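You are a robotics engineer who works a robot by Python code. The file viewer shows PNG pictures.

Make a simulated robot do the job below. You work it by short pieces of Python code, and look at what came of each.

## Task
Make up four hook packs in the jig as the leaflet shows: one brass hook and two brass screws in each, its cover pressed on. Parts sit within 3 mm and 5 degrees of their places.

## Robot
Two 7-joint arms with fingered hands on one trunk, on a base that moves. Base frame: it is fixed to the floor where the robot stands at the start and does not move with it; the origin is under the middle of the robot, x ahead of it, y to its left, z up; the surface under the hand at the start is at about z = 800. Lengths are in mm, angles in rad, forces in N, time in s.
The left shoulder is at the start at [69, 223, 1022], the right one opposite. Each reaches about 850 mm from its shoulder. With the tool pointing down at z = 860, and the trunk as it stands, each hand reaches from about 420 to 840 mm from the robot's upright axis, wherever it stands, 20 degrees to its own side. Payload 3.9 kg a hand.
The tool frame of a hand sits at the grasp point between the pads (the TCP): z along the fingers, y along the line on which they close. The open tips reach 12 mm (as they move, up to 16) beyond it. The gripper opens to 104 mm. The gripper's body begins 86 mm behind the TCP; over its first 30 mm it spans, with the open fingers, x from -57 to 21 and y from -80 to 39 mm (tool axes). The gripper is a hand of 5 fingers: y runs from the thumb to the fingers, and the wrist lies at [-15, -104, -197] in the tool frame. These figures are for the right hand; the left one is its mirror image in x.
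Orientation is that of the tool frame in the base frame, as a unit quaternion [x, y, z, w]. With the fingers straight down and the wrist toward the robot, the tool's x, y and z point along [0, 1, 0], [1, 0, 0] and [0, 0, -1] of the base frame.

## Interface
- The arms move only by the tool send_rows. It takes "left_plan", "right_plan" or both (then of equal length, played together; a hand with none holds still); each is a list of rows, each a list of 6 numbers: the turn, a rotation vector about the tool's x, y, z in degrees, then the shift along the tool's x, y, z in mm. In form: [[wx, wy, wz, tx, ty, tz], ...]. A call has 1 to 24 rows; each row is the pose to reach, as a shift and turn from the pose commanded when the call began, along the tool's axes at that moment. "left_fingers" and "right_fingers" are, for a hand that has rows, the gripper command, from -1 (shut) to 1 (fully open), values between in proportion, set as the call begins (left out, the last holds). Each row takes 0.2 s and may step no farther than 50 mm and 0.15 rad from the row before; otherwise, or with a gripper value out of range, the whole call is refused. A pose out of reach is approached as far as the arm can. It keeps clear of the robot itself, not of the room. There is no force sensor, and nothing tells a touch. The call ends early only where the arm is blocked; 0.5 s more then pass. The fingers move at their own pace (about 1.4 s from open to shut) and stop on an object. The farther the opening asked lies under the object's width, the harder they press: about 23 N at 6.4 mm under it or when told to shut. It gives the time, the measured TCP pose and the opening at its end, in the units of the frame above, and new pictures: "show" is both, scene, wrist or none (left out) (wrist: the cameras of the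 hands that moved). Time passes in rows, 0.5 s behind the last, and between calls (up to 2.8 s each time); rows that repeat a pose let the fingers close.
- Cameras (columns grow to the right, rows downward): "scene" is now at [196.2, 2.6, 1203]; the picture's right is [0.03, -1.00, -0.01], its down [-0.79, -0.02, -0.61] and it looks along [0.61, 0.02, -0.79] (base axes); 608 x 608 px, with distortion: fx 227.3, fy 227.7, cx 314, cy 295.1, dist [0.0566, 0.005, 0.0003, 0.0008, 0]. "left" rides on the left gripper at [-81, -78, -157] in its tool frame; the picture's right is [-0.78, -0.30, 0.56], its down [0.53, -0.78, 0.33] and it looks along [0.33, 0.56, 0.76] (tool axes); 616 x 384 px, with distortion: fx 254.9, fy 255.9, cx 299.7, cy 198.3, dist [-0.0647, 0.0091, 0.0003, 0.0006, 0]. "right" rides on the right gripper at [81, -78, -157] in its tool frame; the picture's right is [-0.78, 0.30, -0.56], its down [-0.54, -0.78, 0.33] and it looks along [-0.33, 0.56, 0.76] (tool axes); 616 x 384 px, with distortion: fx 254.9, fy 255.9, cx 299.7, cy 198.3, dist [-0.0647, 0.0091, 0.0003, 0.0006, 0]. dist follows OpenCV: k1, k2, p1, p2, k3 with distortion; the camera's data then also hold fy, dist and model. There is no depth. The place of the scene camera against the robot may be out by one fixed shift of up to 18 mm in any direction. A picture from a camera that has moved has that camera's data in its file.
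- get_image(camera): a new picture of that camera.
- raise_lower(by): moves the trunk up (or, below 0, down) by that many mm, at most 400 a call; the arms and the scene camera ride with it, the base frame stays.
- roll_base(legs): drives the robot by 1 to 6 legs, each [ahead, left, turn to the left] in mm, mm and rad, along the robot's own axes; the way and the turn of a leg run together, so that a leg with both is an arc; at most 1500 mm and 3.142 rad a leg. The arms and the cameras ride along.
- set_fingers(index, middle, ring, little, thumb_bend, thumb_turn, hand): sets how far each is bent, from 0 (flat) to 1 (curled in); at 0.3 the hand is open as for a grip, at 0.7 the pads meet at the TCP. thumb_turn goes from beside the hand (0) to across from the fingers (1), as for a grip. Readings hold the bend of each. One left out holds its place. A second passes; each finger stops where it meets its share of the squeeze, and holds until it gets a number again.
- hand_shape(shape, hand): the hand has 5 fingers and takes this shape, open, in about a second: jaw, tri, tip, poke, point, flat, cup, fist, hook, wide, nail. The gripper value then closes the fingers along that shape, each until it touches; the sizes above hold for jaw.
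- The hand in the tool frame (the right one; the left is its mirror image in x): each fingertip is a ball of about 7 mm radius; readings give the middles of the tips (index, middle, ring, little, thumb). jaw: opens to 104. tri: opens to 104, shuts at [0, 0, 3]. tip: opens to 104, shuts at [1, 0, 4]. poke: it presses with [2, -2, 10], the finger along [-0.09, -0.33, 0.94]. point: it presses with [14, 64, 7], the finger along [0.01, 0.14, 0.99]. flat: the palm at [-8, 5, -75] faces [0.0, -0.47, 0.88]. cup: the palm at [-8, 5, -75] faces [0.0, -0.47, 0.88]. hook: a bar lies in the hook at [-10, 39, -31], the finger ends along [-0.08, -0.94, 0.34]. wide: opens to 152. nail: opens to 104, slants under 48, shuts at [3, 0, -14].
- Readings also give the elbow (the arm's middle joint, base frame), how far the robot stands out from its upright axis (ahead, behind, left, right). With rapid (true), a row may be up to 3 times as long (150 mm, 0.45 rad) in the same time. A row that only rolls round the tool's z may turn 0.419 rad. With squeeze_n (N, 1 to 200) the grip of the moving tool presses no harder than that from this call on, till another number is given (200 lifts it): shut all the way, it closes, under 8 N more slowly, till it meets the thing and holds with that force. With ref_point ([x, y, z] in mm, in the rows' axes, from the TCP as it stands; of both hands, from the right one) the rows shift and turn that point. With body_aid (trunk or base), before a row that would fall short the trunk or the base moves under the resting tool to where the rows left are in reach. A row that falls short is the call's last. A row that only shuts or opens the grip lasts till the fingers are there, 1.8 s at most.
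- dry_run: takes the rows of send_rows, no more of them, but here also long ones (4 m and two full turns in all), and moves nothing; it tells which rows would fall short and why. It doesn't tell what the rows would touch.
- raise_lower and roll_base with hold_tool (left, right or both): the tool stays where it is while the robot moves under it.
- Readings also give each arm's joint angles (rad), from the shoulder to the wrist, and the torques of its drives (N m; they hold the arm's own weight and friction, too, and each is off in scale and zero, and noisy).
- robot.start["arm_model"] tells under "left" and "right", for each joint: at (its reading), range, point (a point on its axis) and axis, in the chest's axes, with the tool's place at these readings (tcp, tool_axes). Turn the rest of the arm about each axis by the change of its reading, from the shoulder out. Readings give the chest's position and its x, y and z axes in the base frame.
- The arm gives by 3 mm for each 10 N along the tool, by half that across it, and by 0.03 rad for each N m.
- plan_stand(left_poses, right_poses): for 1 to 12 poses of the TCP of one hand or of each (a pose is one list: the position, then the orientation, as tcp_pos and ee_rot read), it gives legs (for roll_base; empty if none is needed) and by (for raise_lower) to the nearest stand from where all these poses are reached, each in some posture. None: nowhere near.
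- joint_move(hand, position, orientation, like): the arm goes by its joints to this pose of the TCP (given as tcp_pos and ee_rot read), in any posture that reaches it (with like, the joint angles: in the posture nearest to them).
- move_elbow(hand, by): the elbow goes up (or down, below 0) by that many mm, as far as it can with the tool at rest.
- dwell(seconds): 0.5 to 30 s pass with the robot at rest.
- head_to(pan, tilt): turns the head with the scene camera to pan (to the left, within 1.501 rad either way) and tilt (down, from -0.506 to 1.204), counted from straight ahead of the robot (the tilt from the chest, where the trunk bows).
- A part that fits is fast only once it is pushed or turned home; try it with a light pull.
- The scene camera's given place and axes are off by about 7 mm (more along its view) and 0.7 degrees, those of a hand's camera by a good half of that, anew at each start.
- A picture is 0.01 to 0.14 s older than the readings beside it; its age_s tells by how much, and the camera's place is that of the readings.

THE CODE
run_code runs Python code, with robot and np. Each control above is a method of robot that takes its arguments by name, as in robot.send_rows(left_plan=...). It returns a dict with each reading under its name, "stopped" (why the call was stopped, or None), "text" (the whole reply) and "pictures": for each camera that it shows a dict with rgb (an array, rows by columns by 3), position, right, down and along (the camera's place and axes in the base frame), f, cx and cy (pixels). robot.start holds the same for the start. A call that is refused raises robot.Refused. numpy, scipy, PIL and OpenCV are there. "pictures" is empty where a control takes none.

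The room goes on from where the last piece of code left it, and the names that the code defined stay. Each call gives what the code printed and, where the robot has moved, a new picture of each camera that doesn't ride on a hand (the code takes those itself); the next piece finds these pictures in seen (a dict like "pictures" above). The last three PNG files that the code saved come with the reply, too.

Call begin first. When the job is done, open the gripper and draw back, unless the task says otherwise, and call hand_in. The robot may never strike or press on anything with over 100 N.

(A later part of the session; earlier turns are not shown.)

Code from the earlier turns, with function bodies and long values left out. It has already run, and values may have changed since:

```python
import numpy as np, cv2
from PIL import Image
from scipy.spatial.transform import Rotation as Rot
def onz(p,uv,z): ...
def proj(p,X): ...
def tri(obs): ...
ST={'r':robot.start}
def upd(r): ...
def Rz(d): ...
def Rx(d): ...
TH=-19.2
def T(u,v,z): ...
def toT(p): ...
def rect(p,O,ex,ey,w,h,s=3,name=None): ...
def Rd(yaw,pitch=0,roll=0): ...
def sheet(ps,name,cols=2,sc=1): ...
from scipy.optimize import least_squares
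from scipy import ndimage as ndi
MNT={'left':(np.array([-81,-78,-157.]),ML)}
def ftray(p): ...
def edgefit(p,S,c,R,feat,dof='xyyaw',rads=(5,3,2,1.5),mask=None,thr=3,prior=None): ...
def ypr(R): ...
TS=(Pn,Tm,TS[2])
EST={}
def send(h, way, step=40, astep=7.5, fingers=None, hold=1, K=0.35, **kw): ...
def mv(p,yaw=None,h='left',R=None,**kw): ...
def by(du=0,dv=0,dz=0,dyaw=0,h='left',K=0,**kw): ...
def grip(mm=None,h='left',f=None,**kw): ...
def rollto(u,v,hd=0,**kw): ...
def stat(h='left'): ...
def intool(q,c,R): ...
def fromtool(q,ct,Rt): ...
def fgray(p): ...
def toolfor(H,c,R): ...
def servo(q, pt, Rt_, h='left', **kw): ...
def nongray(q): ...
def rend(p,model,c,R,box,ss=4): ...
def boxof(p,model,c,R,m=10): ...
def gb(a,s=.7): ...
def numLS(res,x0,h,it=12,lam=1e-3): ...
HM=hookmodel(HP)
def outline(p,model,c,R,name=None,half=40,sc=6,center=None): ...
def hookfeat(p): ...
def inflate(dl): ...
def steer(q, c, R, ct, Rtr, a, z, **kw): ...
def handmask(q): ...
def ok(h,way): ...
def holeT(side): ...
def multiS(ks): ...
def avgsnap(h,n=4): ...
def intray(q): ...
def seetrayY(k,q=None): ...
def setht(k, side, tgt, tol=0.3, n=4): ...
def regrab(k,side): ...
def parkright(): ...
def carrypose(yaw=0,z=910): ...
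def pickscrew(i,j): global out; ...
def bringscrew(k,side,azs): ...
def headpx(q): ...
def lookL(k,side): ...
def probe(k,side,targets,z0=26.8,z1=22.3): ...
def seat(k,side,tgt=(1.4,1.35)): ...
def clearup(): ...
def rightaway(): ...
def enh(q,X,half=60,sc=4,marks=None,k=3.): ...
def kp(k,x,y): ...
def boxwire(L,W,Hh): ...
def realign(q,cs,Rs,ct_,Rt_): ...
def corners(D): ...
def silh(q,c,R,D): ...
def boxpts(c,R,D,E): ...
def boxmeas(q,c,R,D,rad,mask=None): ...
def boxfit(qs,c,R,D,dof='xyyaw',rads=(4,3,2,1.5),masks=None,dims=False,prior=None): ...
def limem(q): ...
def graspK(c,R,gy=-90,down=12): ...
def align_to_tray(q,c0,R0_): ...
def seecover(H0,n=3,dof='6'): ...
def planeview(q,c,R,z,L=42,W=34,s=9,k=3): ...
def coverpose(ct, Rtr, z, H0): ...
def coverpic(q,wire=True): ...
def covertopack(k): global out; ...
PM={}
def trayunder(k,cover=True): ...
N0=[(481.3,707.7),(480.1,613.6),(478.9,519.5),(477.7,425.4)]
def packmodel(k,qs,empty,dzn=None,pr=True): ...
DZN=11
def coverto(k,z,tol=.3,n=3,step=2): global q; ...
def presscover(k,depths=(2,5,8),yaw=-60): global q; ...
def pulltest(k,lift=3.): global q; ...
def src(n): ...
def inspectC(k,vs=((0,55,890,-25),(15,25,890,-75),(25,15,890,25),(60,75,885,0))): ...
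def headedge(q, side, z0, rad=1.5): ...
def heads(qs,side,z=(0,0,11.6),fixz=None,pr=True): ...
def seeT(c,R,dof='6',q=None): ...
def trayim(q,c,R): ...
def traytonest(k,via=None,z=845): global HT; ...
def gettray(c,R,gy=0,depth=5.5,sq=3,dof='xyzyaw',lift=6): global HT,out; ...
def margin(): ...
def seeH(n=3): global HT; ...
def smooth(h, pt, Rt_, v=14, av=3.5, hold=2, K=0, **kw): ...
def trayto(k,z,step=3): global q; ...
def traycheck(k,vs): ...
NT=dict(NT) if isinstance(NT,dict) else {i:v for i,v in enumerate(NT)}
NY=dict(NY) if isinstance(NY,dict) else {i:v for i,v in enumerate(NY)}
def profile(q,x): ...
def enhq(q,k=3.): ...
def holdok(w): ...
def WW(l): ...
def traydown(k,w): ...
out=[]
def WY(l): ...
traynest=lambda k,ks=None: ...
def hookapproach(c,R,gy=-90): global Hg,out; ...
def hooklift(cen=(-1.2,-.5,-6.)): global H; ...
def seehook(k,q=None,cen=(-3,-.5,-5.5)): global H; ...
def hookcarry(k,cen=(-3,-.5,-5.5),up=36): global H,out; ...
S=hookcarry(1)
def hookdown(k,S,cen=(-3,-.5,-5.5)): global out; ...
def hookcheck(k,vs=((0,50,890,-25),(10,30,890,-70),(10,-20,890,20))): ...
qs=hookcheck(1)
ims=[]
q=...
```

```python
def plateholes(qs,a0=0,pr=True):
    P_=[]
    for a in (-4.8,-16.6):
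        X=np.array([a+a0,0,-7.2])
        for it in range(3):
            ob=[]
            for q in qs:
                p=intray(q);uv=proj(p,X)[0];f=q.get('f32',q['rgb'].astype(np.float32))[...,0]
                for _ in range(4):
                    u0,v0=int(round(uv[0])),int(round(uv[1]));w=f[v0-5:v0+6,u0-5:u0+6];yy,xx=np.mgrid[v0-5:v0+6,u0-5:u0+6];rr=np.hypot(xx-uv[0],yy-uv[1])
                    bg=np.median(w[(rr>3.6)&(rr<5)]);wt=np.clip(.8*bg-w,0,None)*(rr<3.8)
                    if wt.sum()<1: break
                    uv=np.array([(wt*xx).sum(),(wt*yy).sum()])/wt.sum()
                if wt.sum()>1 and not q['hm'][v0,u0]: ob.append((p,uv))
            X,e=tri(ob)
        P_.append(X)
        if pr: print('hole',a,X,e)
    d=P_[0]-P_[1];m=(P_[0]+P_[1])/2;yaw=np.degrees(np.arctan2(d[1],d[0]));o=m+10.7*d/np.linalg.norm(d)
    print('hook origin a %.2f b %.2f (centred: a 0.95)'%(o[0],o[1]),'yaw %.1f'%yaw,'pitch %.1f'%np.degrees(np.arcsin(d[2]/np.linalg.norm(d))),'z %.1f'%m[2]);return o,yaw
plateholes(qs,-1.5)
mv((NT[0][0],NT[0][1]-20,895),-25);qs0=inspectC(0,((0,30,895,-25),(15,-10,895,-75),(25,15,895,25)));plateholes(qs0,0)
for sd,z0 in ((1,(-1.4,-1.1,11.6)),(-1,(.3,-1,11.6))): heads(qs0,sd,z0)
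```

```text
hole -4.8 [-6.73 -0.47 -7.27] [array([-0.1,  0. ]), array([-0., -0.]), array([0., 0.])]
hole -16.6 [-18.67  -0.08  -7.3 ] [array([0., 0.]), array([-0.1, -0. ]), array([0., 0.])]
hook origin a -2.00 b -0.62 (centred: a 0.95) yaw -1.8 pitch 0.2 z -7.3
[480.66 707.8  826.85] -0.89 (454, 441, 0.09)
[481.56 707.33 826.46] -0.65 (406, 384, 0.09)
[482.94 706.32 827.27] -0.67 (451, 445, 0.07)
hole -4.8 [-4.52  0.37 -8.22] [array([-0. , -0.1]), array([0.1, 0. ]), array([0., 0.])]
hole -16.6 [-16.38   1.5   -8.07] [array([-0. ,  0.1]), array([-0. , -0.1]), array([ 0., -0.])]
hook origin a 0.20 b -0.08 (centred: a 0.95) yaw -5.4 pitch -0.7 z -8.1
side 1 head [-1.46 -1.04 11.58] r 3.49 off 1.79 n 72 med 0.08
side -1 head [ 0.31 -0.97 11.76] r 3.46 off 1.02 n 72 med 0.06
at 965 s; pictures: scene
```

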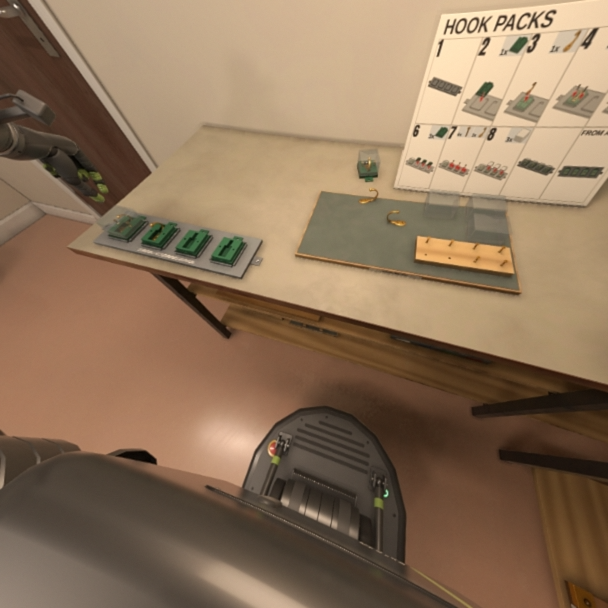

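```python
def topview(k,da=0,db=0,z=832,yaw=-45,n=6,cover=False):
    Rt=Rd(yaw);cam=T(NT[k][0]+da,NT[k][1]+db,z+157);pt=cam-Rt@MNT['left'][0];pc=EST['left'][0]
    way=[(np.r_[pc[:2],max(pc[2],890)],EST['left'][1]),(np.r_[pt[:2],890],Rt),(pt,Rt)] if np.linalg.norm((pc-pt)[:2])>45 else [(pt,Rt)]
    assert ok('left',way);send('left',way,step=30,hold=2)
    q=avgsnap('left',n);q['hm']=handmask(q);m=ndi.binary_dilation((hookfeat(q)>.5)|q['hm'],iterations=1)
    S=PM[k] if cover else TS
    ct,Rtr,st=edgefit(q,S,T(*NT[k],826),Rz(TH+NY[k]),ftray(q),mask=m,rads=(5,3,2,1.5),dof='xy',thr=1.2)
    q['ct'],q['Rtr'],st=edgefit(q,S,ct,Rtr,ftray(q),mask=m,rads=(2,1.5,1.5),dof='xyzyaw',thr=1.2);print('tray',toT(q['ct']),ypr(q['Rtr'])[0].round(2),st)
    return q
def flat(q,z,s=11,L=34,W=26):
    q2=dict(q);f=q['f32'];f=f+.8*(f-cv2.GaussianBlur(f,(0,0),1.2));q2['rgb']=(255*np.clip(f/255,0,1)**.7).astype(np.uint8)
    im=rect(q2,q['ct']+q['Rtr']@[L,W,z],-q['Rtr'][:,1],-q['Rtr'][:,0],2*W,2*L,s);ov=im.copy()
    cv2.line(ov,(W*s,0),(W*s,2*L*s),(0,255,255),1);cv2.line(ov,(0,L*s),(2*W*s,L*s),(0,255,255),1)
    return cv2.addWeighted(im,.5,ov,.5,0)
carrypose(-45,910);rollto(0,300)
q0=topview(0,cover=True);q1=topview(1)
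sheet([flat(q0,-8),flat(q1,-8)],'a.png',2)
```

```text
deviation [12.73  3.02 -1.2 ] [ 0.03 -0.11  1.61] []
base [  1.73 301.54   0.06]
tray [482.28 707.15 825.25] -0.63 (429, 412, 0.1)
tray [481.57 614.08 824.07] -0.76 (190, 173, 0.11)
at 978 s; pictures: scene, a.png
```

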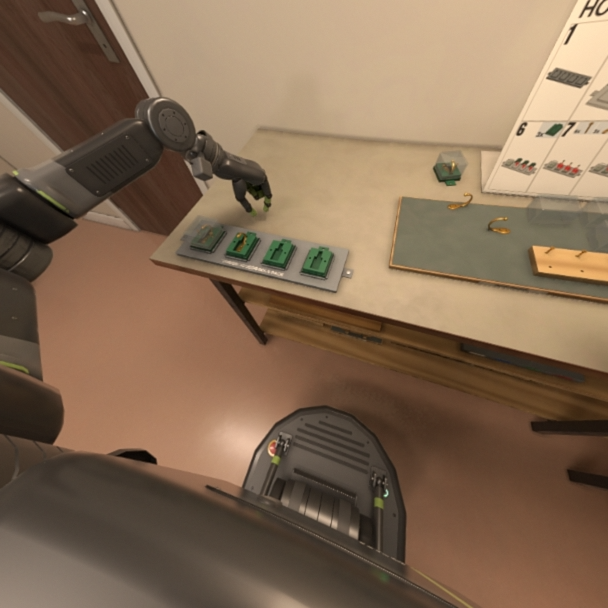

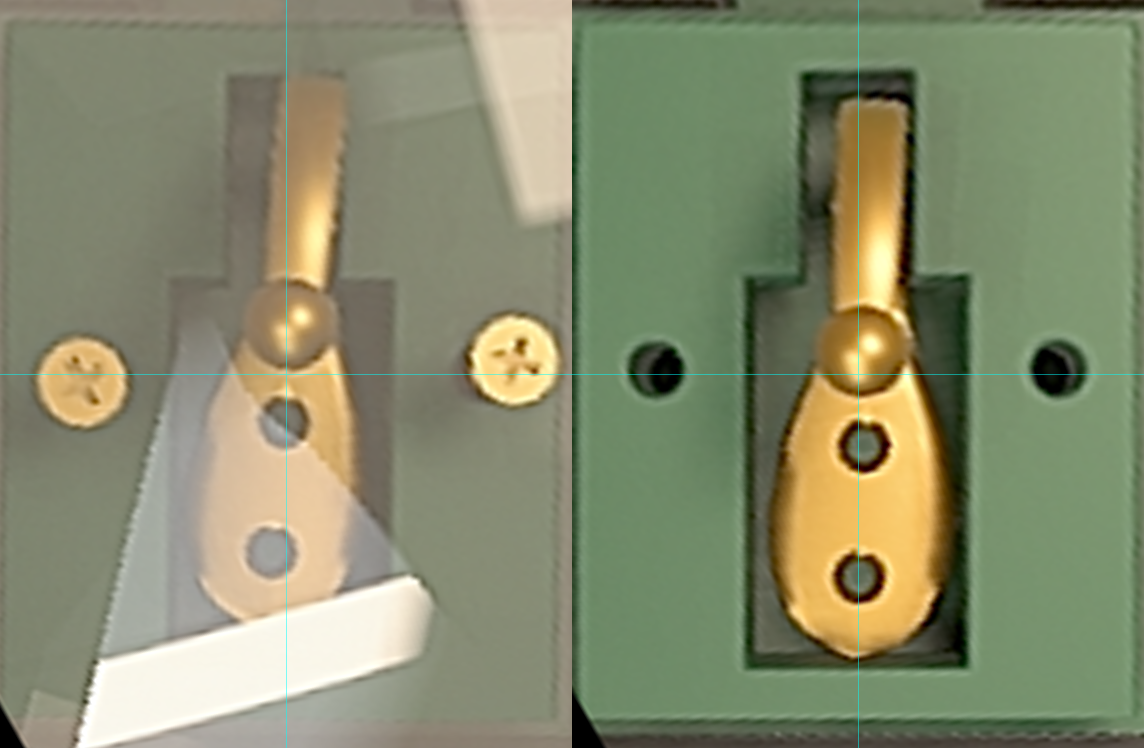

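```python
keep=~((TS[0][:,0]<-29)|(TS[0][:,1]>23));keep[-24:]=False
TSK=(TS[0][keep],TS[1][keep],TS[2][keep])
HEAD={1:np.array([-1.4,-1.07,11.6]),-1:np.array([.33,-.97,11.6])};HOL=[np.array([-4.5,.37,-8.]),np.array([-16.4,1.5,-8.])]
def onplane(p,uv,z): return onz(p,[uv],z)[0]
def contents(q,pr=True):
    o=[]
    for sd in (1,-1):
        try:
            z=heads([q],sd,HEAD[sd],fixz=11.6,pr=False);o+=list(z[:2])
            if 3.1<z[3]<3.9: HEAD[sd]=z[:3]
            else: o[-2:]=[np.nan]*2
        except Exception as e: o+=[np.nan]*2
    p=intray(q);f=q['f32'][...,0]-q['f32'][...,2]*.7;P_=[]
    for X in HOL:
        uv=proj(p,X)[0]
        for _ in range(6):
            u0,v0=int(round(uv[0])),int(round(uv[1]));w=f[v0-5:v0+6,u0-5:u0+6];yy,xx=np.mgrid[v0-5:v0+6,u0-5:u0+6];rr=np.hypot(xx-uv[0],yy-uv[1])
            bg=np.median(w[(rr>3.6)&(rr<5)]);wt=np.clip(.8*bg-w,0,None)*(rr<3.8)
            if wt.sum()<1: break
            uv=np.array([(wt*xx).sum(),(wt*yy).sum()])/wt.sum()
        P_.append(onplane(p,uv,-8.))
    d=P_[0]-P_[1]
    if abs(np.linalg.norm(d)-11.8)<1: HOL[:]=P_
    if pr: print('  L',np.round(o[:2],2),'R',np.round(o[2:],2),'holes',P_[0][:2].round(2),P_[1][:2].round(2),'yaw %.1f'%np.degrees(np.arctan2(d[1],d[0])))
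    return o,P_
def packim(q,half=42,sc=5): return enh(q,q['ct']+q['Rtr']@[0,0,3],half,sc,None,1.3)
def gripat(k,y=-1.2,down=14):
    global q
    for dz in (30,10,0,0):
        pt,Rt_=graspK(q['ct']+[0,0,-10],q['Rtr'],-90,down);pt=pt+Rt_@[0,-y-.8,0]
        servo(q,pt+[0,0,dz],Rt_,step=8,hold=2);q=trayunder(k)
    print('tray in tool',intool(q,q['ct'],q['Rtr'])[0])
mv((590,660,895),-60);upd(robot.hand_shape(shape='tri',hand='left'));grip(66,squeeze_n=4)
rollto(-15,384)
pt,Rt_=graspK(T(*NT[0],816),Rz(TH+NY[0]),-90,14);assert ok('left',[(pt+[0,0,50],Rt_),(pt,Rt_)])
send('left',[(pt+[0,0,50],Rt_)],hold=2);q=trayunder(0);gripat(0);contents(q);out=[packim(q)]
grip(f=-1,squeeze_n=4);by(hold=2);q=trayunder(0);contents(q);out.append(packim(q));stat();print('tray in tool',intool(q,q['ct'],q['Rtr'])[0]);sheet(out,'a.png',2)
```

```text
base [-17.04 385.23   0.24]
tray [481.63 709.05 827.71] -0.63 (366, 352, 0.07) | cover-tray [ 0.49 -0.11 38.24] [-0.24 -0.33 -0.06]
tray [481.32 709.   827.06] -0.67 (356, 351, 0.07) | cover-tray [ 0.72 -1.71 19.5 ] [ 0.26 -0.05 -0.13]
tray [481.21 708.7  826.39] -0.62 (292, 287, 0.09) | cover-tray [-1.51  0.13  0.38] [-0.27 -0.03 -0.1 ]
tray [480.92 708.08 826.99] -0.77 (270, 263, 0.08) | cover-tray [ -0.33  -0.43 -10.12] [ 0.26  0.12 -0.1 ]
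tray [480.74 708.26 825.58] -0.72 (274, 269, 0.1) | cover-tray [ -0.3   -1.15 -10.07] [-0.24 -0.04 -0.55]
tray in tool [ 0.19 -1.79 18.17]
  L [-1.45 -1.  ] R [ 0.35 -1.11] holes [-4.62  0.26] [-16.62   1.37] yaw -5.2
tray [480.65 708.24 825.55] -0.76 (272, 265, 0.07) | cover-tray [ -0.32  -1.24 -10.27] [-0.22 -0.03 -0.54]
  L [-1.79 -1.32] R [ 0.14 -1.42] holes [-5.02 -0.14] [-17.1    0.91] yaw -4.9
cmd [482.13 707.14 845.19] err [-1.25  0.05 -0.09] [-0.15 -0.02 -0.05] w 49.9 tips [[-9.1, 31.2, 4.0], [8.7, 31.0, 3.9], [-0.1, -35.7, 3.0]]
tray in tool [ 0.21 -1.88 17.97]
at 991 s; pictures: scene, a.png
```

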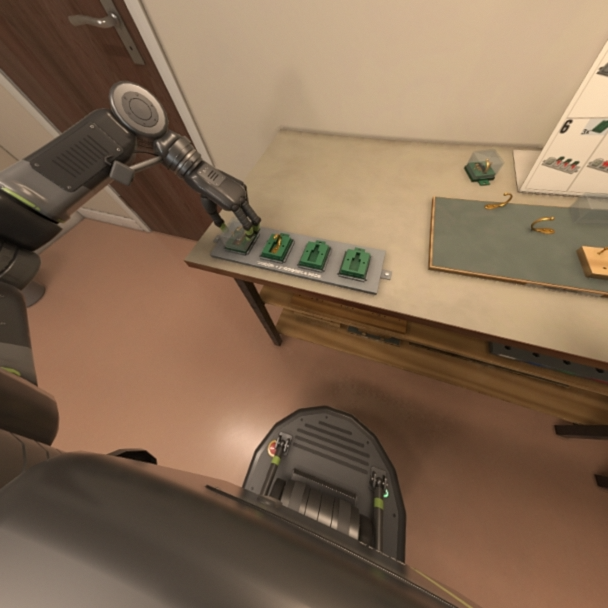

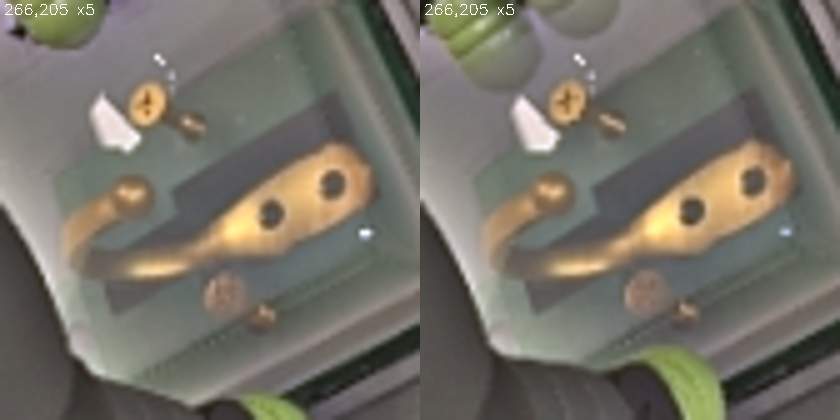

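```python
REF=dict(tcp=q['tcp'].copy(),Rt=q['Rt'].copy(),ct=q['ct'].copy(),Rtr=q['Rtr'].copy())
HP=intool(q,q['ct'],q['Rtr'])
def seepack(tag='',n=4):
    q=avgsnap('left',n);g=(np.array([0,0,-1.])@q['Rt'])@HP[1];p=realign(q,q['tcp'],q['Rt'],REF['tcp'],REF['Rt']);p['hm']=handmask(p)
    m=ndi.binary_dilation((hookfeat(p)>.5)|p['hm'],iterations=1)
    ct,Rtr,st=edgefit(p,TSK,REF['ct'],REF['Rtr'],ftray(p),mask=m,rads=(2.5,1.5,1.5),dof='xyyaw',thr=1.0);p['ct'],p['Rtr']=ct,Rtr
    print(tag,'gravity ab deg',np.degrees(np.arcsin(g[:2])).round(1),'tray shift',toT(ct-REF['ct'])[:2],(ypr(Rtr)-ypr(REF['Rtr']))[0].round(2),st,end='');p['cont']=contents(p);return p
PC=T(600,670,850)
def tilt(ga,gb,v=1.5,av=1.5,hold=3,c=None):
    # tilt so that gravity leans toward (+a,+b) by these angles
    Rw=Rz(TH+NY[0])@Rot.from_rotvec([-gb,ga,0],degrees=True).as_matrix()
    smooth('left',*toolfor(HP,PC if c is None else c,Rw),v=8,av=av,hold=hold)
p=seepack('in nest');out=[packim(p)]
p0,R0_=EST['left'];smooth('left',p0+[0,0,4],R0_,v=1,hold=2);p=seepack('up 4')
smooth('left',p0+[0,0,26],R0_,v=4,hold=2);p=seepack('up 26');out.append(packim(p))
tilt(0,0);p=seepack('over table')
for ga,gb in ((2,1.5),(3.5,2.7),(0,0)):
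    tilt(ga,gb);p=seepack((ga,gb))
    if ga!=2: out.append(packim(p))
sheet(out,'a.png',2)
```

```text
in nest gravity ab deg [-0. -0.] tray shift [-0.77  0.29] -0.58 (66, 66, 0.08)  L [-1.18 -1.65] R [ 1.11 -1.68] holes [-4.25 -0.47] [-16.34   0.46] yaw -4.4
up 4 gravity ab deg [0.  0.1] tray shift [-0.91  0.29] -0.3 (63, 63, 0.07)  L [-1.15 -1.56] R [ 1.15 -1.71] holes [-4.3  -0.41] [-16.24   0.49] yaw -4.3
up 26 gravity ab deg [-0.  0.] tray shift [-0.36  0.29] -0.92 (63, 62, 0.07)  L [-1.61 -1.56] R [ 1.1  -1.56] holes [-4.22 -0.55] [-16.27   0.34] yaw -4.2
over table gravity ab deg [0.1 0.1] tray shift [-0.44  0.4 ] -1.35 (59, 56, 0.09)  L [-1.78 -1.83] R [-0.99 -2.27] holes [-4.05 -0.75] [-17.27   0.65] yaw -6.1
(2, 1.5) gravity ab deg [1.9 1.6] tray shift [-0.47  0.29] -0.78 (59, 58, 0.05)  L [-1.59 -1.72] R [nan nan] holes [-4.17 -0.46] [-17.17   1.3 ] yaw -7.7
(3.5, 2.7) gravity ab deg [3.3 2.6] tray shift [-0.48  0.25] -0.72 (58, 58, 0.03)  L [-1.55 -1.68] R [nan nan] holes [-4.29 -0.52] [-16.27   0.34] yaw -4.1
(0, 0) gravity ab deg [0.1 0.2] tray shift [-0.4   0.42] -1.42 (61, 58, 0.09)  L [-1.92 -1.9 ] R [0.27 0.56] holes [-4.13 -0.88] [-17.69   0.59] yaw -6.2
at 1006 s; pictures: scene, a.png
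```

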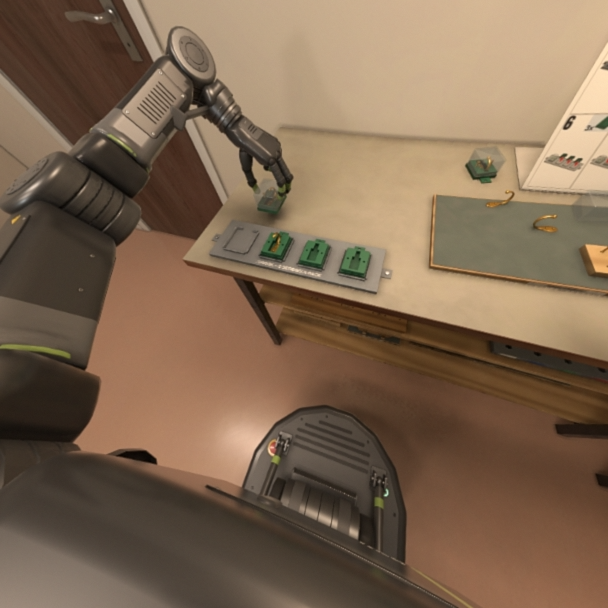

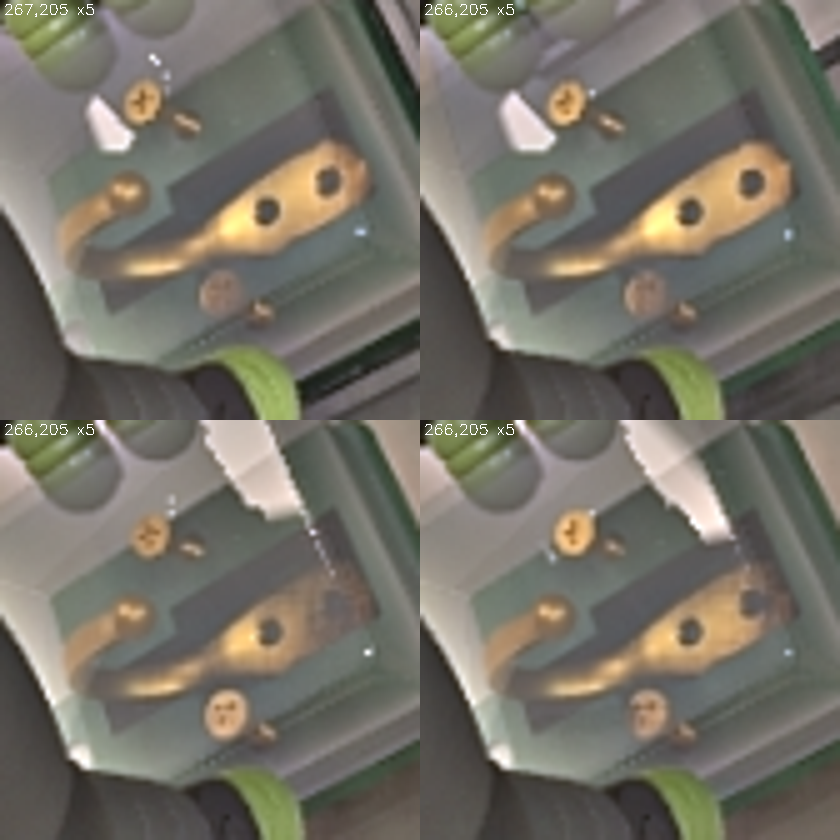

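```python
REF['ct']=REF['ct']+REF['Rtr']@[-.38,-.35,0]
def findhead(q,sd):
    p=intray(q);f=q['f32']+8;F=np.log(f[...,0]/f[...,1])+.5*np.log(f[...,0]);an=np.arange(0,360,20)*np.pi/180;C=np.c_[np.cos(an),np.sin(an),0*an];best=None
    for a in np.arange(-3.5,3.6,.5):
        for b in np.arange(-3.5,3.6,.5):
            X=holeT(sd)+[a,b,11.6];ui=proj(p,X+2.6*C);uo=proj(p,X+4.5*C)
            d=ndi.map_coordinates(F,[ui[:,1],ui[:,0]],order=1)-ndi.map_coordinates(F,[uo[:,1],uo[:,0]],order=1);s=np.mean(np.clip(d,-.3,.3))
            if best is None or s>best[0]: best=(s,a,b)
    z=np.array([best[1],best[2],11.6,3.5])
    for rad in (1.5,1.2):
        p,Cc,t,n=headedge(q,sd,z[:3],rad)
        if len(Cc)<8: break
        z[:2]=least_squares(lambda y:((proj(p,holeT(sd)+[y[0],y[1],11.6]+3.5*Cc)-t)*n).sum(1),z[:2],loss='cauchy',f_scale=.3).x
    return z[:2]
def holesin(q):
    p=intray(q);f=q['f32']+8;f=np.log(f[...,0]/f[...,2]);P_=[]
    for X in HOL:
        uv=proj(p,X)[0]
        for _ in range(8):
            u0,v0=int(round(uv[0])),int(round(uv[1]));w=f[v0-6:v0+7,u0-6:u0+7];yy,xx=np.mgrid[v0-6:v0+7,u0-6:u0+7];rr=np.hypot(xx-uv[0],yy-uv[1])
            bg=np.median(w[(rr>3.6)&(rr<5)]);lo=w[rr<4].min();wt=np.clip(bg-.35*(bg-lo)-w,0,None)*(rr<4)
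            if wt.sum()<1e-3: break
            uv=np.array([(wt*xx).sum(),(wt*yy).sum()])/wt.sum()
        P_.append(onplane(p,uv,-8.))
    d=P_[0]-P_[1]
    if abs(np.linalg.norm(d)-11.8)<1: HOL[:]=P_
    return P_,np.degrees(np.arctan2(d[1],d[0]))
def seepack(tag='',n=4):
    q=avgsnap('left',n);g=(np.array([0,0,-1.])@q['Rt'])@HP[1];p=realign(q,q['tcp'],q['Rt'],REF['tcp'],REF['Rt']);p['ct'],p['Rtr']=REF['ct'],REF['Rtr']
    L,R_=findhead(p,1),findhead(p,-1);P_,y=holesin(p);p['L'],p['R'],p['yaw']=L,R_,y
    print(tag,'g',np.degrees(np.arcsin(g[:2])).round(1),'L',L.round(2),'R',R_.round(2),'holes',P_[0][:2].round(1),P_[1][:2].round(1),'yaw %.1f'%y);return p
HOL[:]=[np.array([-4.6,.26,-8.]),np.array([-16.6,1.37,-8.])]
PC=T(600,690,850);tilt(0,0);p=seepack('level');out=[packim(p)]
for t in (4,5,6,7):
    tilt(t*.8,t*.6);p=seepack(t)
    if np.hypot(*(p['L']-[-1.45,-1.0]))>1: break
out.append(packim(p));tilt(0,0);p=seepack('level');out.append(packim(p));sheet(out,'a.png',3)
```

```text
level g [0.1 0.2] L [-1.58 -1.12] R [0.55 1.02] holes [-4.2  0.1] [-17.3   1.8] yaw -7.2
4 g [3.2 2.4] L [-1.52 -1.14] R [0.71 1.43] holes [-4.5 -0.1] [-17.1   3.1] yaw -13.8
5 g [4.  3.1] L [0.84 0.28] R [0.62 1.47] holes [-4.3  0.1] [-17.    3.4] yaw -14.5
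level g [0.1 0.4] L [0.72 0.46] R [0.62 1.09] holes [-4.2  0.2] [-17.2   1.6] yaw -6.3
at 1012 s; pictures: scene, a.png
```

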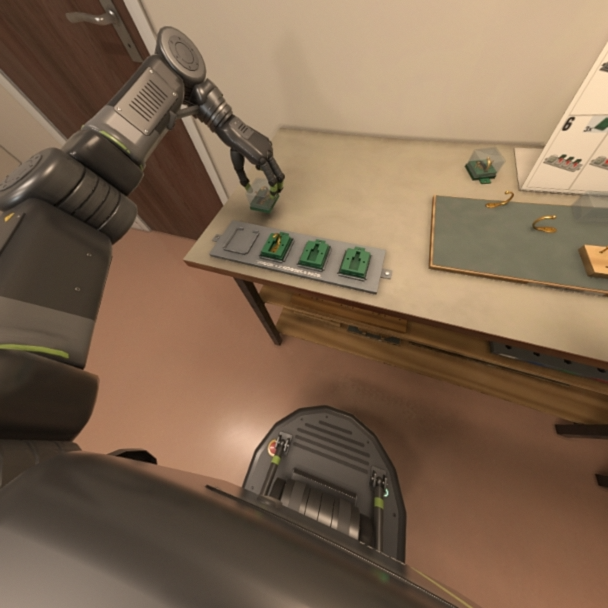

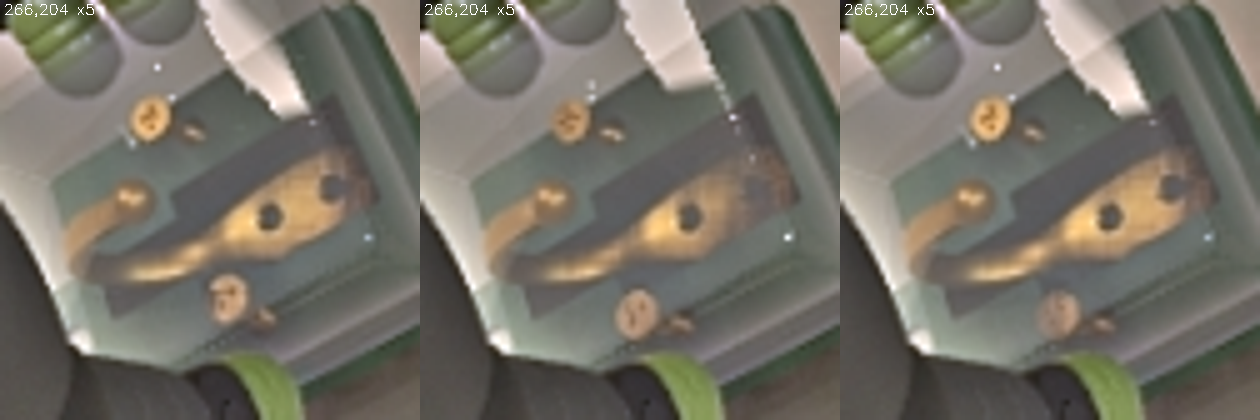

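```python
PC=T(600,690,872);tilt(0,0);out=[]
W=[toolfor(HP,PC,Rz(TH+NY[0])@Rx(t)) for t in (20,40,55)];print(ok('left',W))
for t in (15,25,30,35):
    tilt(0,-t,av=2.5);p=seepack(t);out.append(packim(p))
sheet(out,'a.png',2);stat()
```

```text
True
15 g [ -0.1 -15. ] L [ 0.61 -1.09] R [-1.4  -0.56] holes [-5.2  1.8] [-17.    1.7] yaw 0.6
25 g [ -0.1 -24.8] L [ 0.63 -1.22] R [-1.15 -0.65] holes [-7.1  2.5] [-21.1   7.8] yaw -20.6
30 g [ -0.  -30.3] L [ 0.04 -1.15] R [-0.89 -0.72] holes [-6.4  1.2] [-18.1   1.3] yaw -0.4
35 g [  0.2 -34.9] L [ 0.16 -1.21] R [-0.93 -0.74] holes [-7.3  2.2] [-17.3  10.9] yaw -40.9
cmd [599.64 678.24 885.72] err [ 0.25 -0.24 -1.42] [-0.08  0.26  0.18] w 48.8 tips [[-9.2, 30.0, 3.4], [7.7, 31.0, 4.1], [0.4, -33.8, 3.3]]
at 1022 s; pictures: scene, a.png
```

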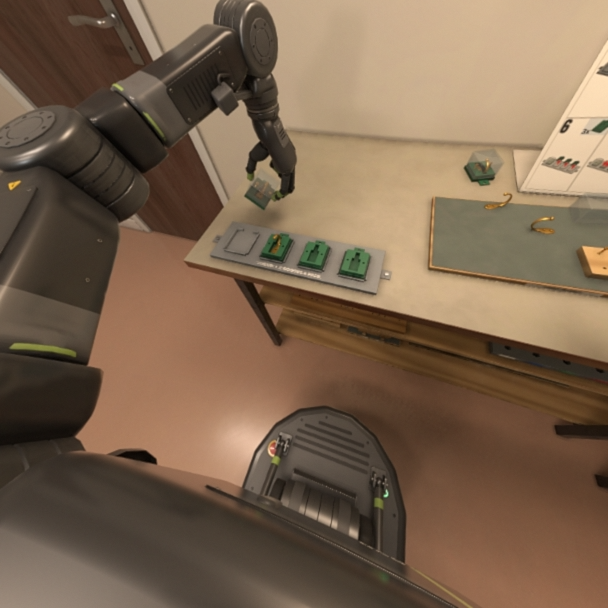

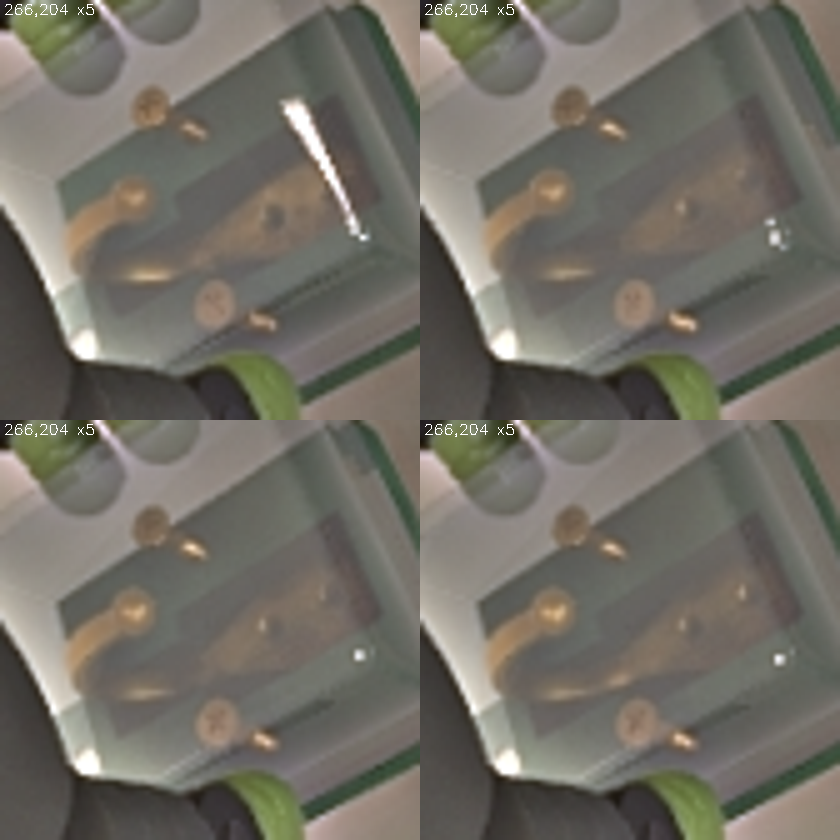

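```python
def levelcheck():
    tilt(0,0,av=3,hold=1);tilt(0,0,c=T(*NT[0],856));HOL[:]=[np.array([-4.6,-.3,-8.]),np.array([-16.5,.3,-8.])];p=seepack('level');return p
p=levelcheck();Image.fromarray(packim(p,42,8)).save('a.png')
```

```text
level g [-0.   0.1] L [ 0.55 -1.13] R [ 0.33 -0.69] holes [-4.8 -0.5] [-16.6   0. ] yaw -2.8
at 1031 s; pictures: scene, a.png
```

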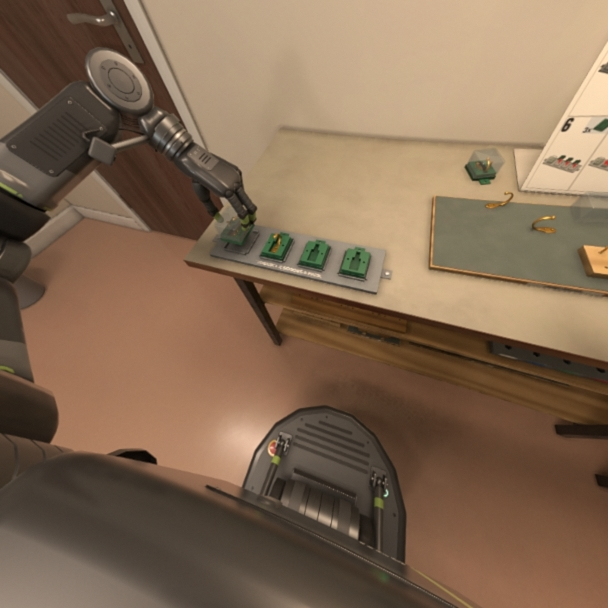

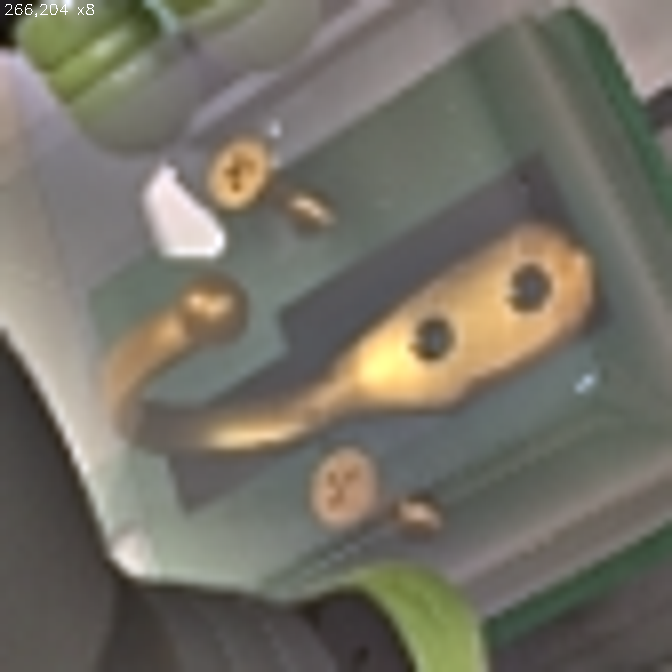

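```python
HP=((REF['ct']-REF['tcp'])@REF['Rt'],HP[1])
def packnest(k):
    q=avgsnap('left',3);q['hm']=handmask(q);c,R=fromtool(q,*HP)
    ks=[k,k+1] if k<3 else [2,3];sc=1-(13-DZN)/230;S=multiS([kk-k for kk in ks]);S=(S[0]*sc,S[1],S[2]);m=nongray(q)|q['hm']
    cn,Rn,st=edgefit(q,S,T(*N0[k],815),Rz(TH-.72),fgray(q),rads=(5,3,2),thr=4,mask=m,dof='xy')
    cn,Rn,st=edgefit(q,S,cn,Rn,fgray(q),rads=(2,1.5,1.5),thr=4,mask=m,dof='xyzyaw')
    print('nest',toT(cn),ypr(Rn)[0].round(2),st,'| tray-nest',toT(c-cn),ypr(R)-ypr(Rn));q['c'],q['R'],q['cn'],q['Rn']=c,R,cn,Rn;return q
def packto(k,z,v=1.2):
    global q
    pt,Rt_=toolfor(HP,q['cn']+[0,0,z],q['Rn']);p0,R0_=EST['left'];smooth('left',p0+pt-q['tcp'],Rt_@q['Rt'].T@R0_,v=v,av=.5,hold=2);q=packnest(k)
q=packnest(0);packto(0,22,4);packto(0,19.5);packto(0,16)
Image.fromarray(enh(q,q['c'],90,4,None,1.3)).save('a.png');p=seepack('low')
```

```text
nest [480.66 709.02 816.12] -0.62 (180, 179, 0.06) | tray-nest [-0.85 -1.91 40.07] [-0.03 -0.01 -0.09]
nest [481.79 708.94 815.26] -0.6 (134, 131, 0.05) | tray-nest [-0.67  0.02 21.79] [-0.02  0.03 -0.18]
nest [481.29 709.99 814.91] -0.6 (147, 141, 0.06) | tray-nest [ 0.7  -0.09 18.98] [-0.03  0.26  0.3 ]
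nest [480.29 708.35 813.16] -0.66 (131, 127, 0.05) | tray-nest [ 0.86  0.   16.51] [-0.01 -0.38  0.02]
low g [-0.4 -0. ] L [ 0.54 -1.09] R [ 0.27 -0.71] holes [-4.8 -0.5] [-16.7   0. ] yaw -2.4
at 1035 s; pictures: scene, a.png
```

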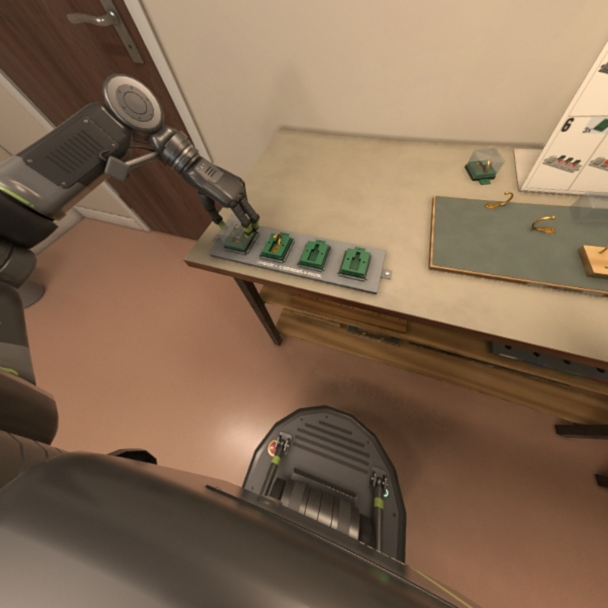

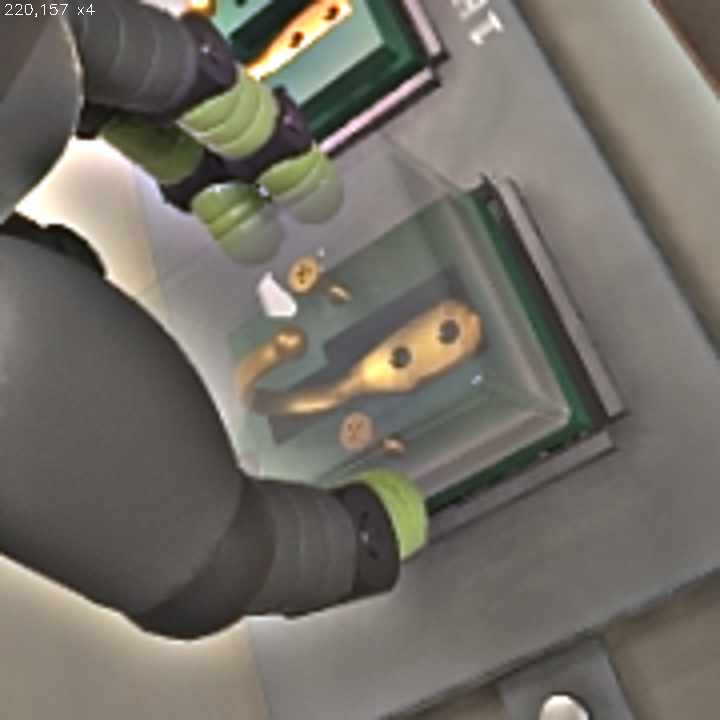

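```python
packto(0,13,1);packto(0,10.5,.8);p=seepack('down')
if toT(q['c']-q['cn'])[2]>11.7:
    by(dz=-1,step=.5,hold=2);q=packnest(0)
b=ST['r']['left_bend'];print(b)
grip(53,squeeze_n=2);by(hold=1);p=seepack('easing');grip(64);by(hold=1);p=seepack('open')
by(dz=20,step=4);by(dz=30,step=10)
q0=topview(0,cover=True);Image.fromarray(flat(q0,-8)).save('a.png')
qs0=inspectC(0,((0,30,895,-25),(15,-10,895,-75),(25,15,895,25)));plateholes(qs0+[q0],0)
for sd,z0 in ((1,(.5,-1.1,11.6)),(-1,(.3,-.7,11.6))): heads(qs0+[q0],sd,z0)
```

```text
nest [481.25 709.87 813.94] -0.64 (102, 94, 0.05) | tray-nest [-0.92 -0.41 13.65] [-0.01  0.19 -0.08]
nest [481.71 709.3  814.65] -0.69 (109, 101, 0.05) | tray-nest [ 0.14  0.15 11.09] [-0.05  0.09 -0.16]
down g [0.1 0.2] L [ 0.36 -1.36] R [-1.7  -1.28] holes [-4.7 -1.2] [-16.7  -0.5] yaw -3.1
[0.51, 0.52, 1.0, 1.0, 0.51, 1.0]
easing g [0.1 0.1] L [ 0.66 -2.55] R [-1.48 -2.72] holes [-4.5 -2.5] [-16.7  -1.9] yaw -2.9
open g [0.1 0.1] L [ 0.6  -2.43] R [-1.61 -2.69] holes [-4.6 -2.2] [-16.7  -1.7] yaw -2.6
tray [481.88 707.22 826.1 ] -0.66 (403, 389, 0.07)
[481.19 707.45 827.39] -0.76 (453, 417, 0.07)
[480.82 708.45 827.59] -0.76 (376, 355, 0.08)
[482.93 708.1  825.4 ] -0.76 (422, 393, 0.07)
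hole -4.8 [-5.1 -0.4 -8.4] [array([ 0. , -0.2]), array([-0.1, -0. ]), array([ 0.2, -0.2]), array([0.5, 0.9])]
hole -16.6 [-17.02   0.27  -7.82] [array([0. , 0.1]), array([-0.1, -0.1]), array([-0., -0.])]
hook origin a -0.39 b -0.67 (centred: a 0.95) yaw -3.3 pitch -2.8 z -8.1
side 1 head [-0.07 -0.59 11.6 ] r 3.48 off 0.59 n 96 med 0.07
side -1 head [-2.18 -0.37 11.63] r 3.42 off 2.21 n 92 med 0.11
at 1053 s; pictures: scene, a.png
```

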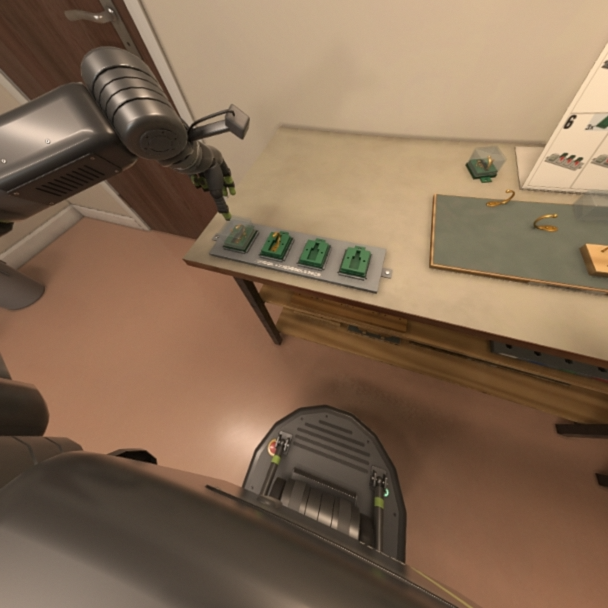

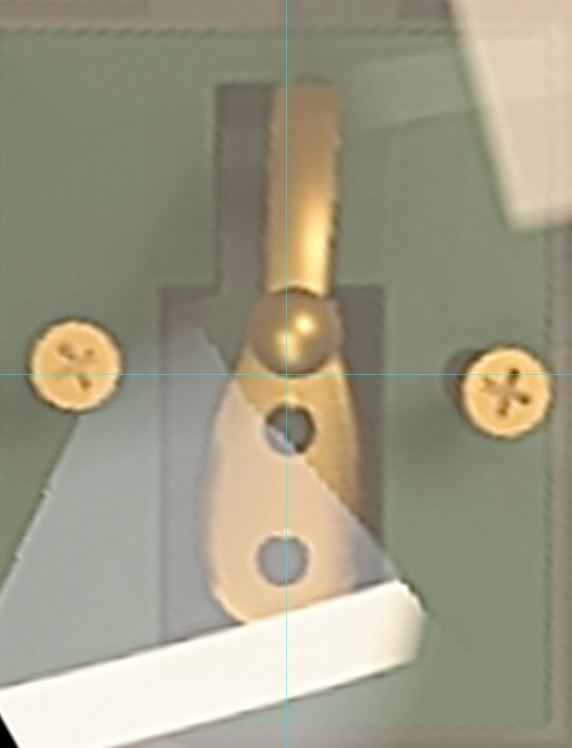

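```python
def packmodel2(k,qs,ks):
    # tray against nest with the cover on
    sc=1-(13-DZN)/230;S=multiS([kk-k for kk in ks]);S=(S[0]*sc,S[1],S[2]);rel_=[]
    for q in qs:
        m=nongray(q)|q['hm']
        c,R,st=edgefit(q,S,T(*N0[k],826-DZN),Rz(TH-.72),fgray(q),rads=(4,3,2),thr=4,mask=m,dof='xy')
        c,R,st=edgefit(q,S,c,R,fgray(q),rads=(2,1.5,1.5),thr=4,mask=m,dof='xyzyaw')
        m=ndi.binary_dilation((hookfeat(q)>.5)|q['hm'],iterations=1)
        S2=(TS[0][:-24],TS[1][:-24],TS[2][:-24])
        ct,Rtr,st2=edgefit(q,S2,c+[0,0,DZN],R,ftray(q),mask=m,rads=(2.5,1.5,1.5),dof='xyyaw',thr=1.2)
        rel_.append(np.r_[(c-ct)@Rtr,ypr(R)[0]-ypr(Rtr)[0]]);print('   ',rel_[-1].round(2),st,st2);q['ct'],q['Rtr']=ct,Rtr
    r_=np.median(rel_,0);Pn=S[0]@Rz(r_[3]).T+r_[:3];Tn=S[1]@Rz(r_[3]).T
    return (np.r_[TSK[0],Pn],np.r_[TSK[1],Tn],np.r_[TSK[2],S[2]]),r_
PM[0],r_=packmodel2(0,qs0+[q0],[0,1]);print(r_)
for sd,z0 in ((1,(.5,-1.1,11.6)),(-1,(-1.7,-.7,11.6))): heads(qs0+[q0],sd,z0)
plateholes(qs0,0)
```

```text
[  0.24  -0.56 -11.     0.59] (213, 212, 0.06) (131, 128, 0.09)
    [  0.42  -0.43 -11.     0.2 ] (184, 184, 0.07) (129, 125, 0.1)
    [ -0.2   -0.55 -11.    -0.14] (266, 261, 0.08) (97, 92, 0.07)
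    [  0.12  -0.58 -11.     0.17] (256, 237, 0.13) (133, 130, 0.15)
[  0.18  -0.55 -11.     0.18]
side 1 head [ 0.69 -1.76 11.87] r 3.47 off 1.89 n 96 med 0.16
side -1 head [-1.32 -1.59 11.95] r 3.43 off 2.07 n 92 med 0.14
hole -4.8 [-4.57 -1.48 -7.7 ] [array([0.1, 0. ]), array([ 0.2, -0.2]), array([-0.2, -0.3])]
hole -16.6 [-16.31  -0.95  -7.3 ] [array([0.1, 0.2]), array([ 0.1, -0.3]), array([-0.2, -0.4])]
hook origin a 0.24 b -1.69 (centred: a 0.95) yaw -2.6 pitch -1.9 z -7.5
at 1053 s; pictures: none, as the robot has not moved
```

```python
HREF=np.array([-10.5,-1.22])
def seepack(tag='',n=5):
    q=avgsnap('left',n);g=(np.array([0,0,-1.])@q['Rt'])@HP[1];p=realign(q,q['tcp'],q['Rt'],REF['tcp'],REF['Rt']);p['ct'],p['Rtr']=REF['ct'],REF['Rtr']
    P_,y=holesin(p);sh=(P_[0][:2]+P_[1][:2])/2-HREF
    if np.abs(sh).max()<3 and abs(np.linalg.norm(P_[0]-P_[1])-11.8)<.6:
        p['ct']=REF['ct']+REF['Rtr']@[*sh,0]
    L,R_=findhead(p,1),findhead(p,-1);p['L'],p['R'],p['yaw']=L,R_,y
    print('t %.0f'%ST['r']['t'],tag,'g',np.degrees(np.arcsin(g[:2])).round(1),'L',L.round(2),'%.2f'%np.hypot(*L),'R',R_.round(2),'%.2f'%np.hypot(*R_),'shift',sh.round(2),'yaw %.1f'%y);return p
def grabpack(k,holes):
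    global q,REF,HP
    grip(66,squeeze_n=4);pt,Rt_=graspK(T(*NT[k],816),Rz(TH+NY[k]),-90,14)
    send('left',[(pt+[0,0,50],Rt_)],hold=2);q=trayunder(k);gripat(k,y=-1.0)
    REF=dict(tcp=q['tcp'].copy(),Rt=q['Rt'].copy(),ct=q['ct'].copy(),Rtr=q['Rtr'].copy());HP=intool(q,q['ct'],q['Rtr']);HOL[:]=holes
    seepack('before');grip(f=-1,squeeze_n=4);by(hold=2);seepack('gripped')
    p0,R0_=EST['left'];smooth('left',p0+[0,0,4],R0_,v=1,hold=0);smooth('left',p0+[0,0,20],R0_,v=4,hold=2);return seepack('up')
p=grabpack(0,[np.array([-4.6,-1.55,-8]),np.array([-16.4,-.9,-8])]);out=[packim(p)]
PC=T(*NT[0],846)
for t in (4,5.5,7,8.5):
    tilt(0,t,av=1);p=seepack(t)
    if p['L'][1]>0 and p['R'][1]>0: break
tilt(0,0,av=1);p=seepack('level');out.append(packim(p));sheet(out,'a.png',2)
```

```text
tray [480.14 709.   826.24] -0.76 (393, 387, 0.07) | cover-tray [ 0.58 -2.86 37.68] [-0.27 -0.06 -0.46]
tray [480.31 709.79 826.47] -0.85 (373, 373, 0.07) | cover-tray [ 0.25  0.77 20.15] [0.37 0.12 0.01]
tray [480.27 710.19 826.72] -0.85 (303, 297, 0.06) | cover-tray [-0.7  -0.58  0.43] [-0.11  0.14  0.12]
tray [480.57 709.91 825.79] -0.88 (284, 280, 0.06) | cover-tray [ 0.14 -0.61 -9.67] [-0.12 -0.43 -0.15]
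tray [481.21 709.75 826.9 ] -0.86 (296, 290, 0.06) | cover-tray [  0.59  -0.57 -10.98] [-0.11  0.15 -0.39]
tray in tool [-0.74 -1.23 17.27]
t 1061 before g [0. 0.] L [ 0.57 -1.57] 1.67 R [-1.54 -1.52] 2.16 shift [ 0.03 -0.16] yaw -3.4
t 1063 gripped g [-0.  0.] L [ 0.58 -1.57] 1.67 R [-1.25 -1.62] 2.04 shift [ 0.46 -0.04] yaw -2.1
t 1066 up g [ 0.  -0.1] L [-1.08 -1.23] 1.64 R [-0.3 -1.3] 1.33 shift [-0.37 -0.21] yaw -0.8
t 1068 4 g [0.1 3.8] L [-1.07 -0.73] 1.30 R [-0.35  1.48] 1.52 shift [-0.23 -0.51] yaw -3.9
t 1070 5.5 g [0.3 5.2] L [-1.43 -0.94] 1.71 R [-0.58  0.96] 1.12 shift [ 0.47 -6.3 ] yaw -44.1
t 1072 7 g [0.4 6.7] L [-1.35 -0.81] 1.58 R [-0.59  0.99] 1.15 shift [ 0.02 -7.79] yaw -46.4
t 1073 8.5 g [0.1 8.3] L [-1.24 -0.69] 1.42 R [-0.55  0.97] 1.12 shift [-0.64 -7.92] yaw -50.8
t 1076 level g [ 0.1 -0.4] L [-1.1  -0.98] 1.48 R [-0.66  1.02] 1.22 shift [-0.15 -0.01] yaw -2.0
at 1076 s; pictures: scene, a.png
```

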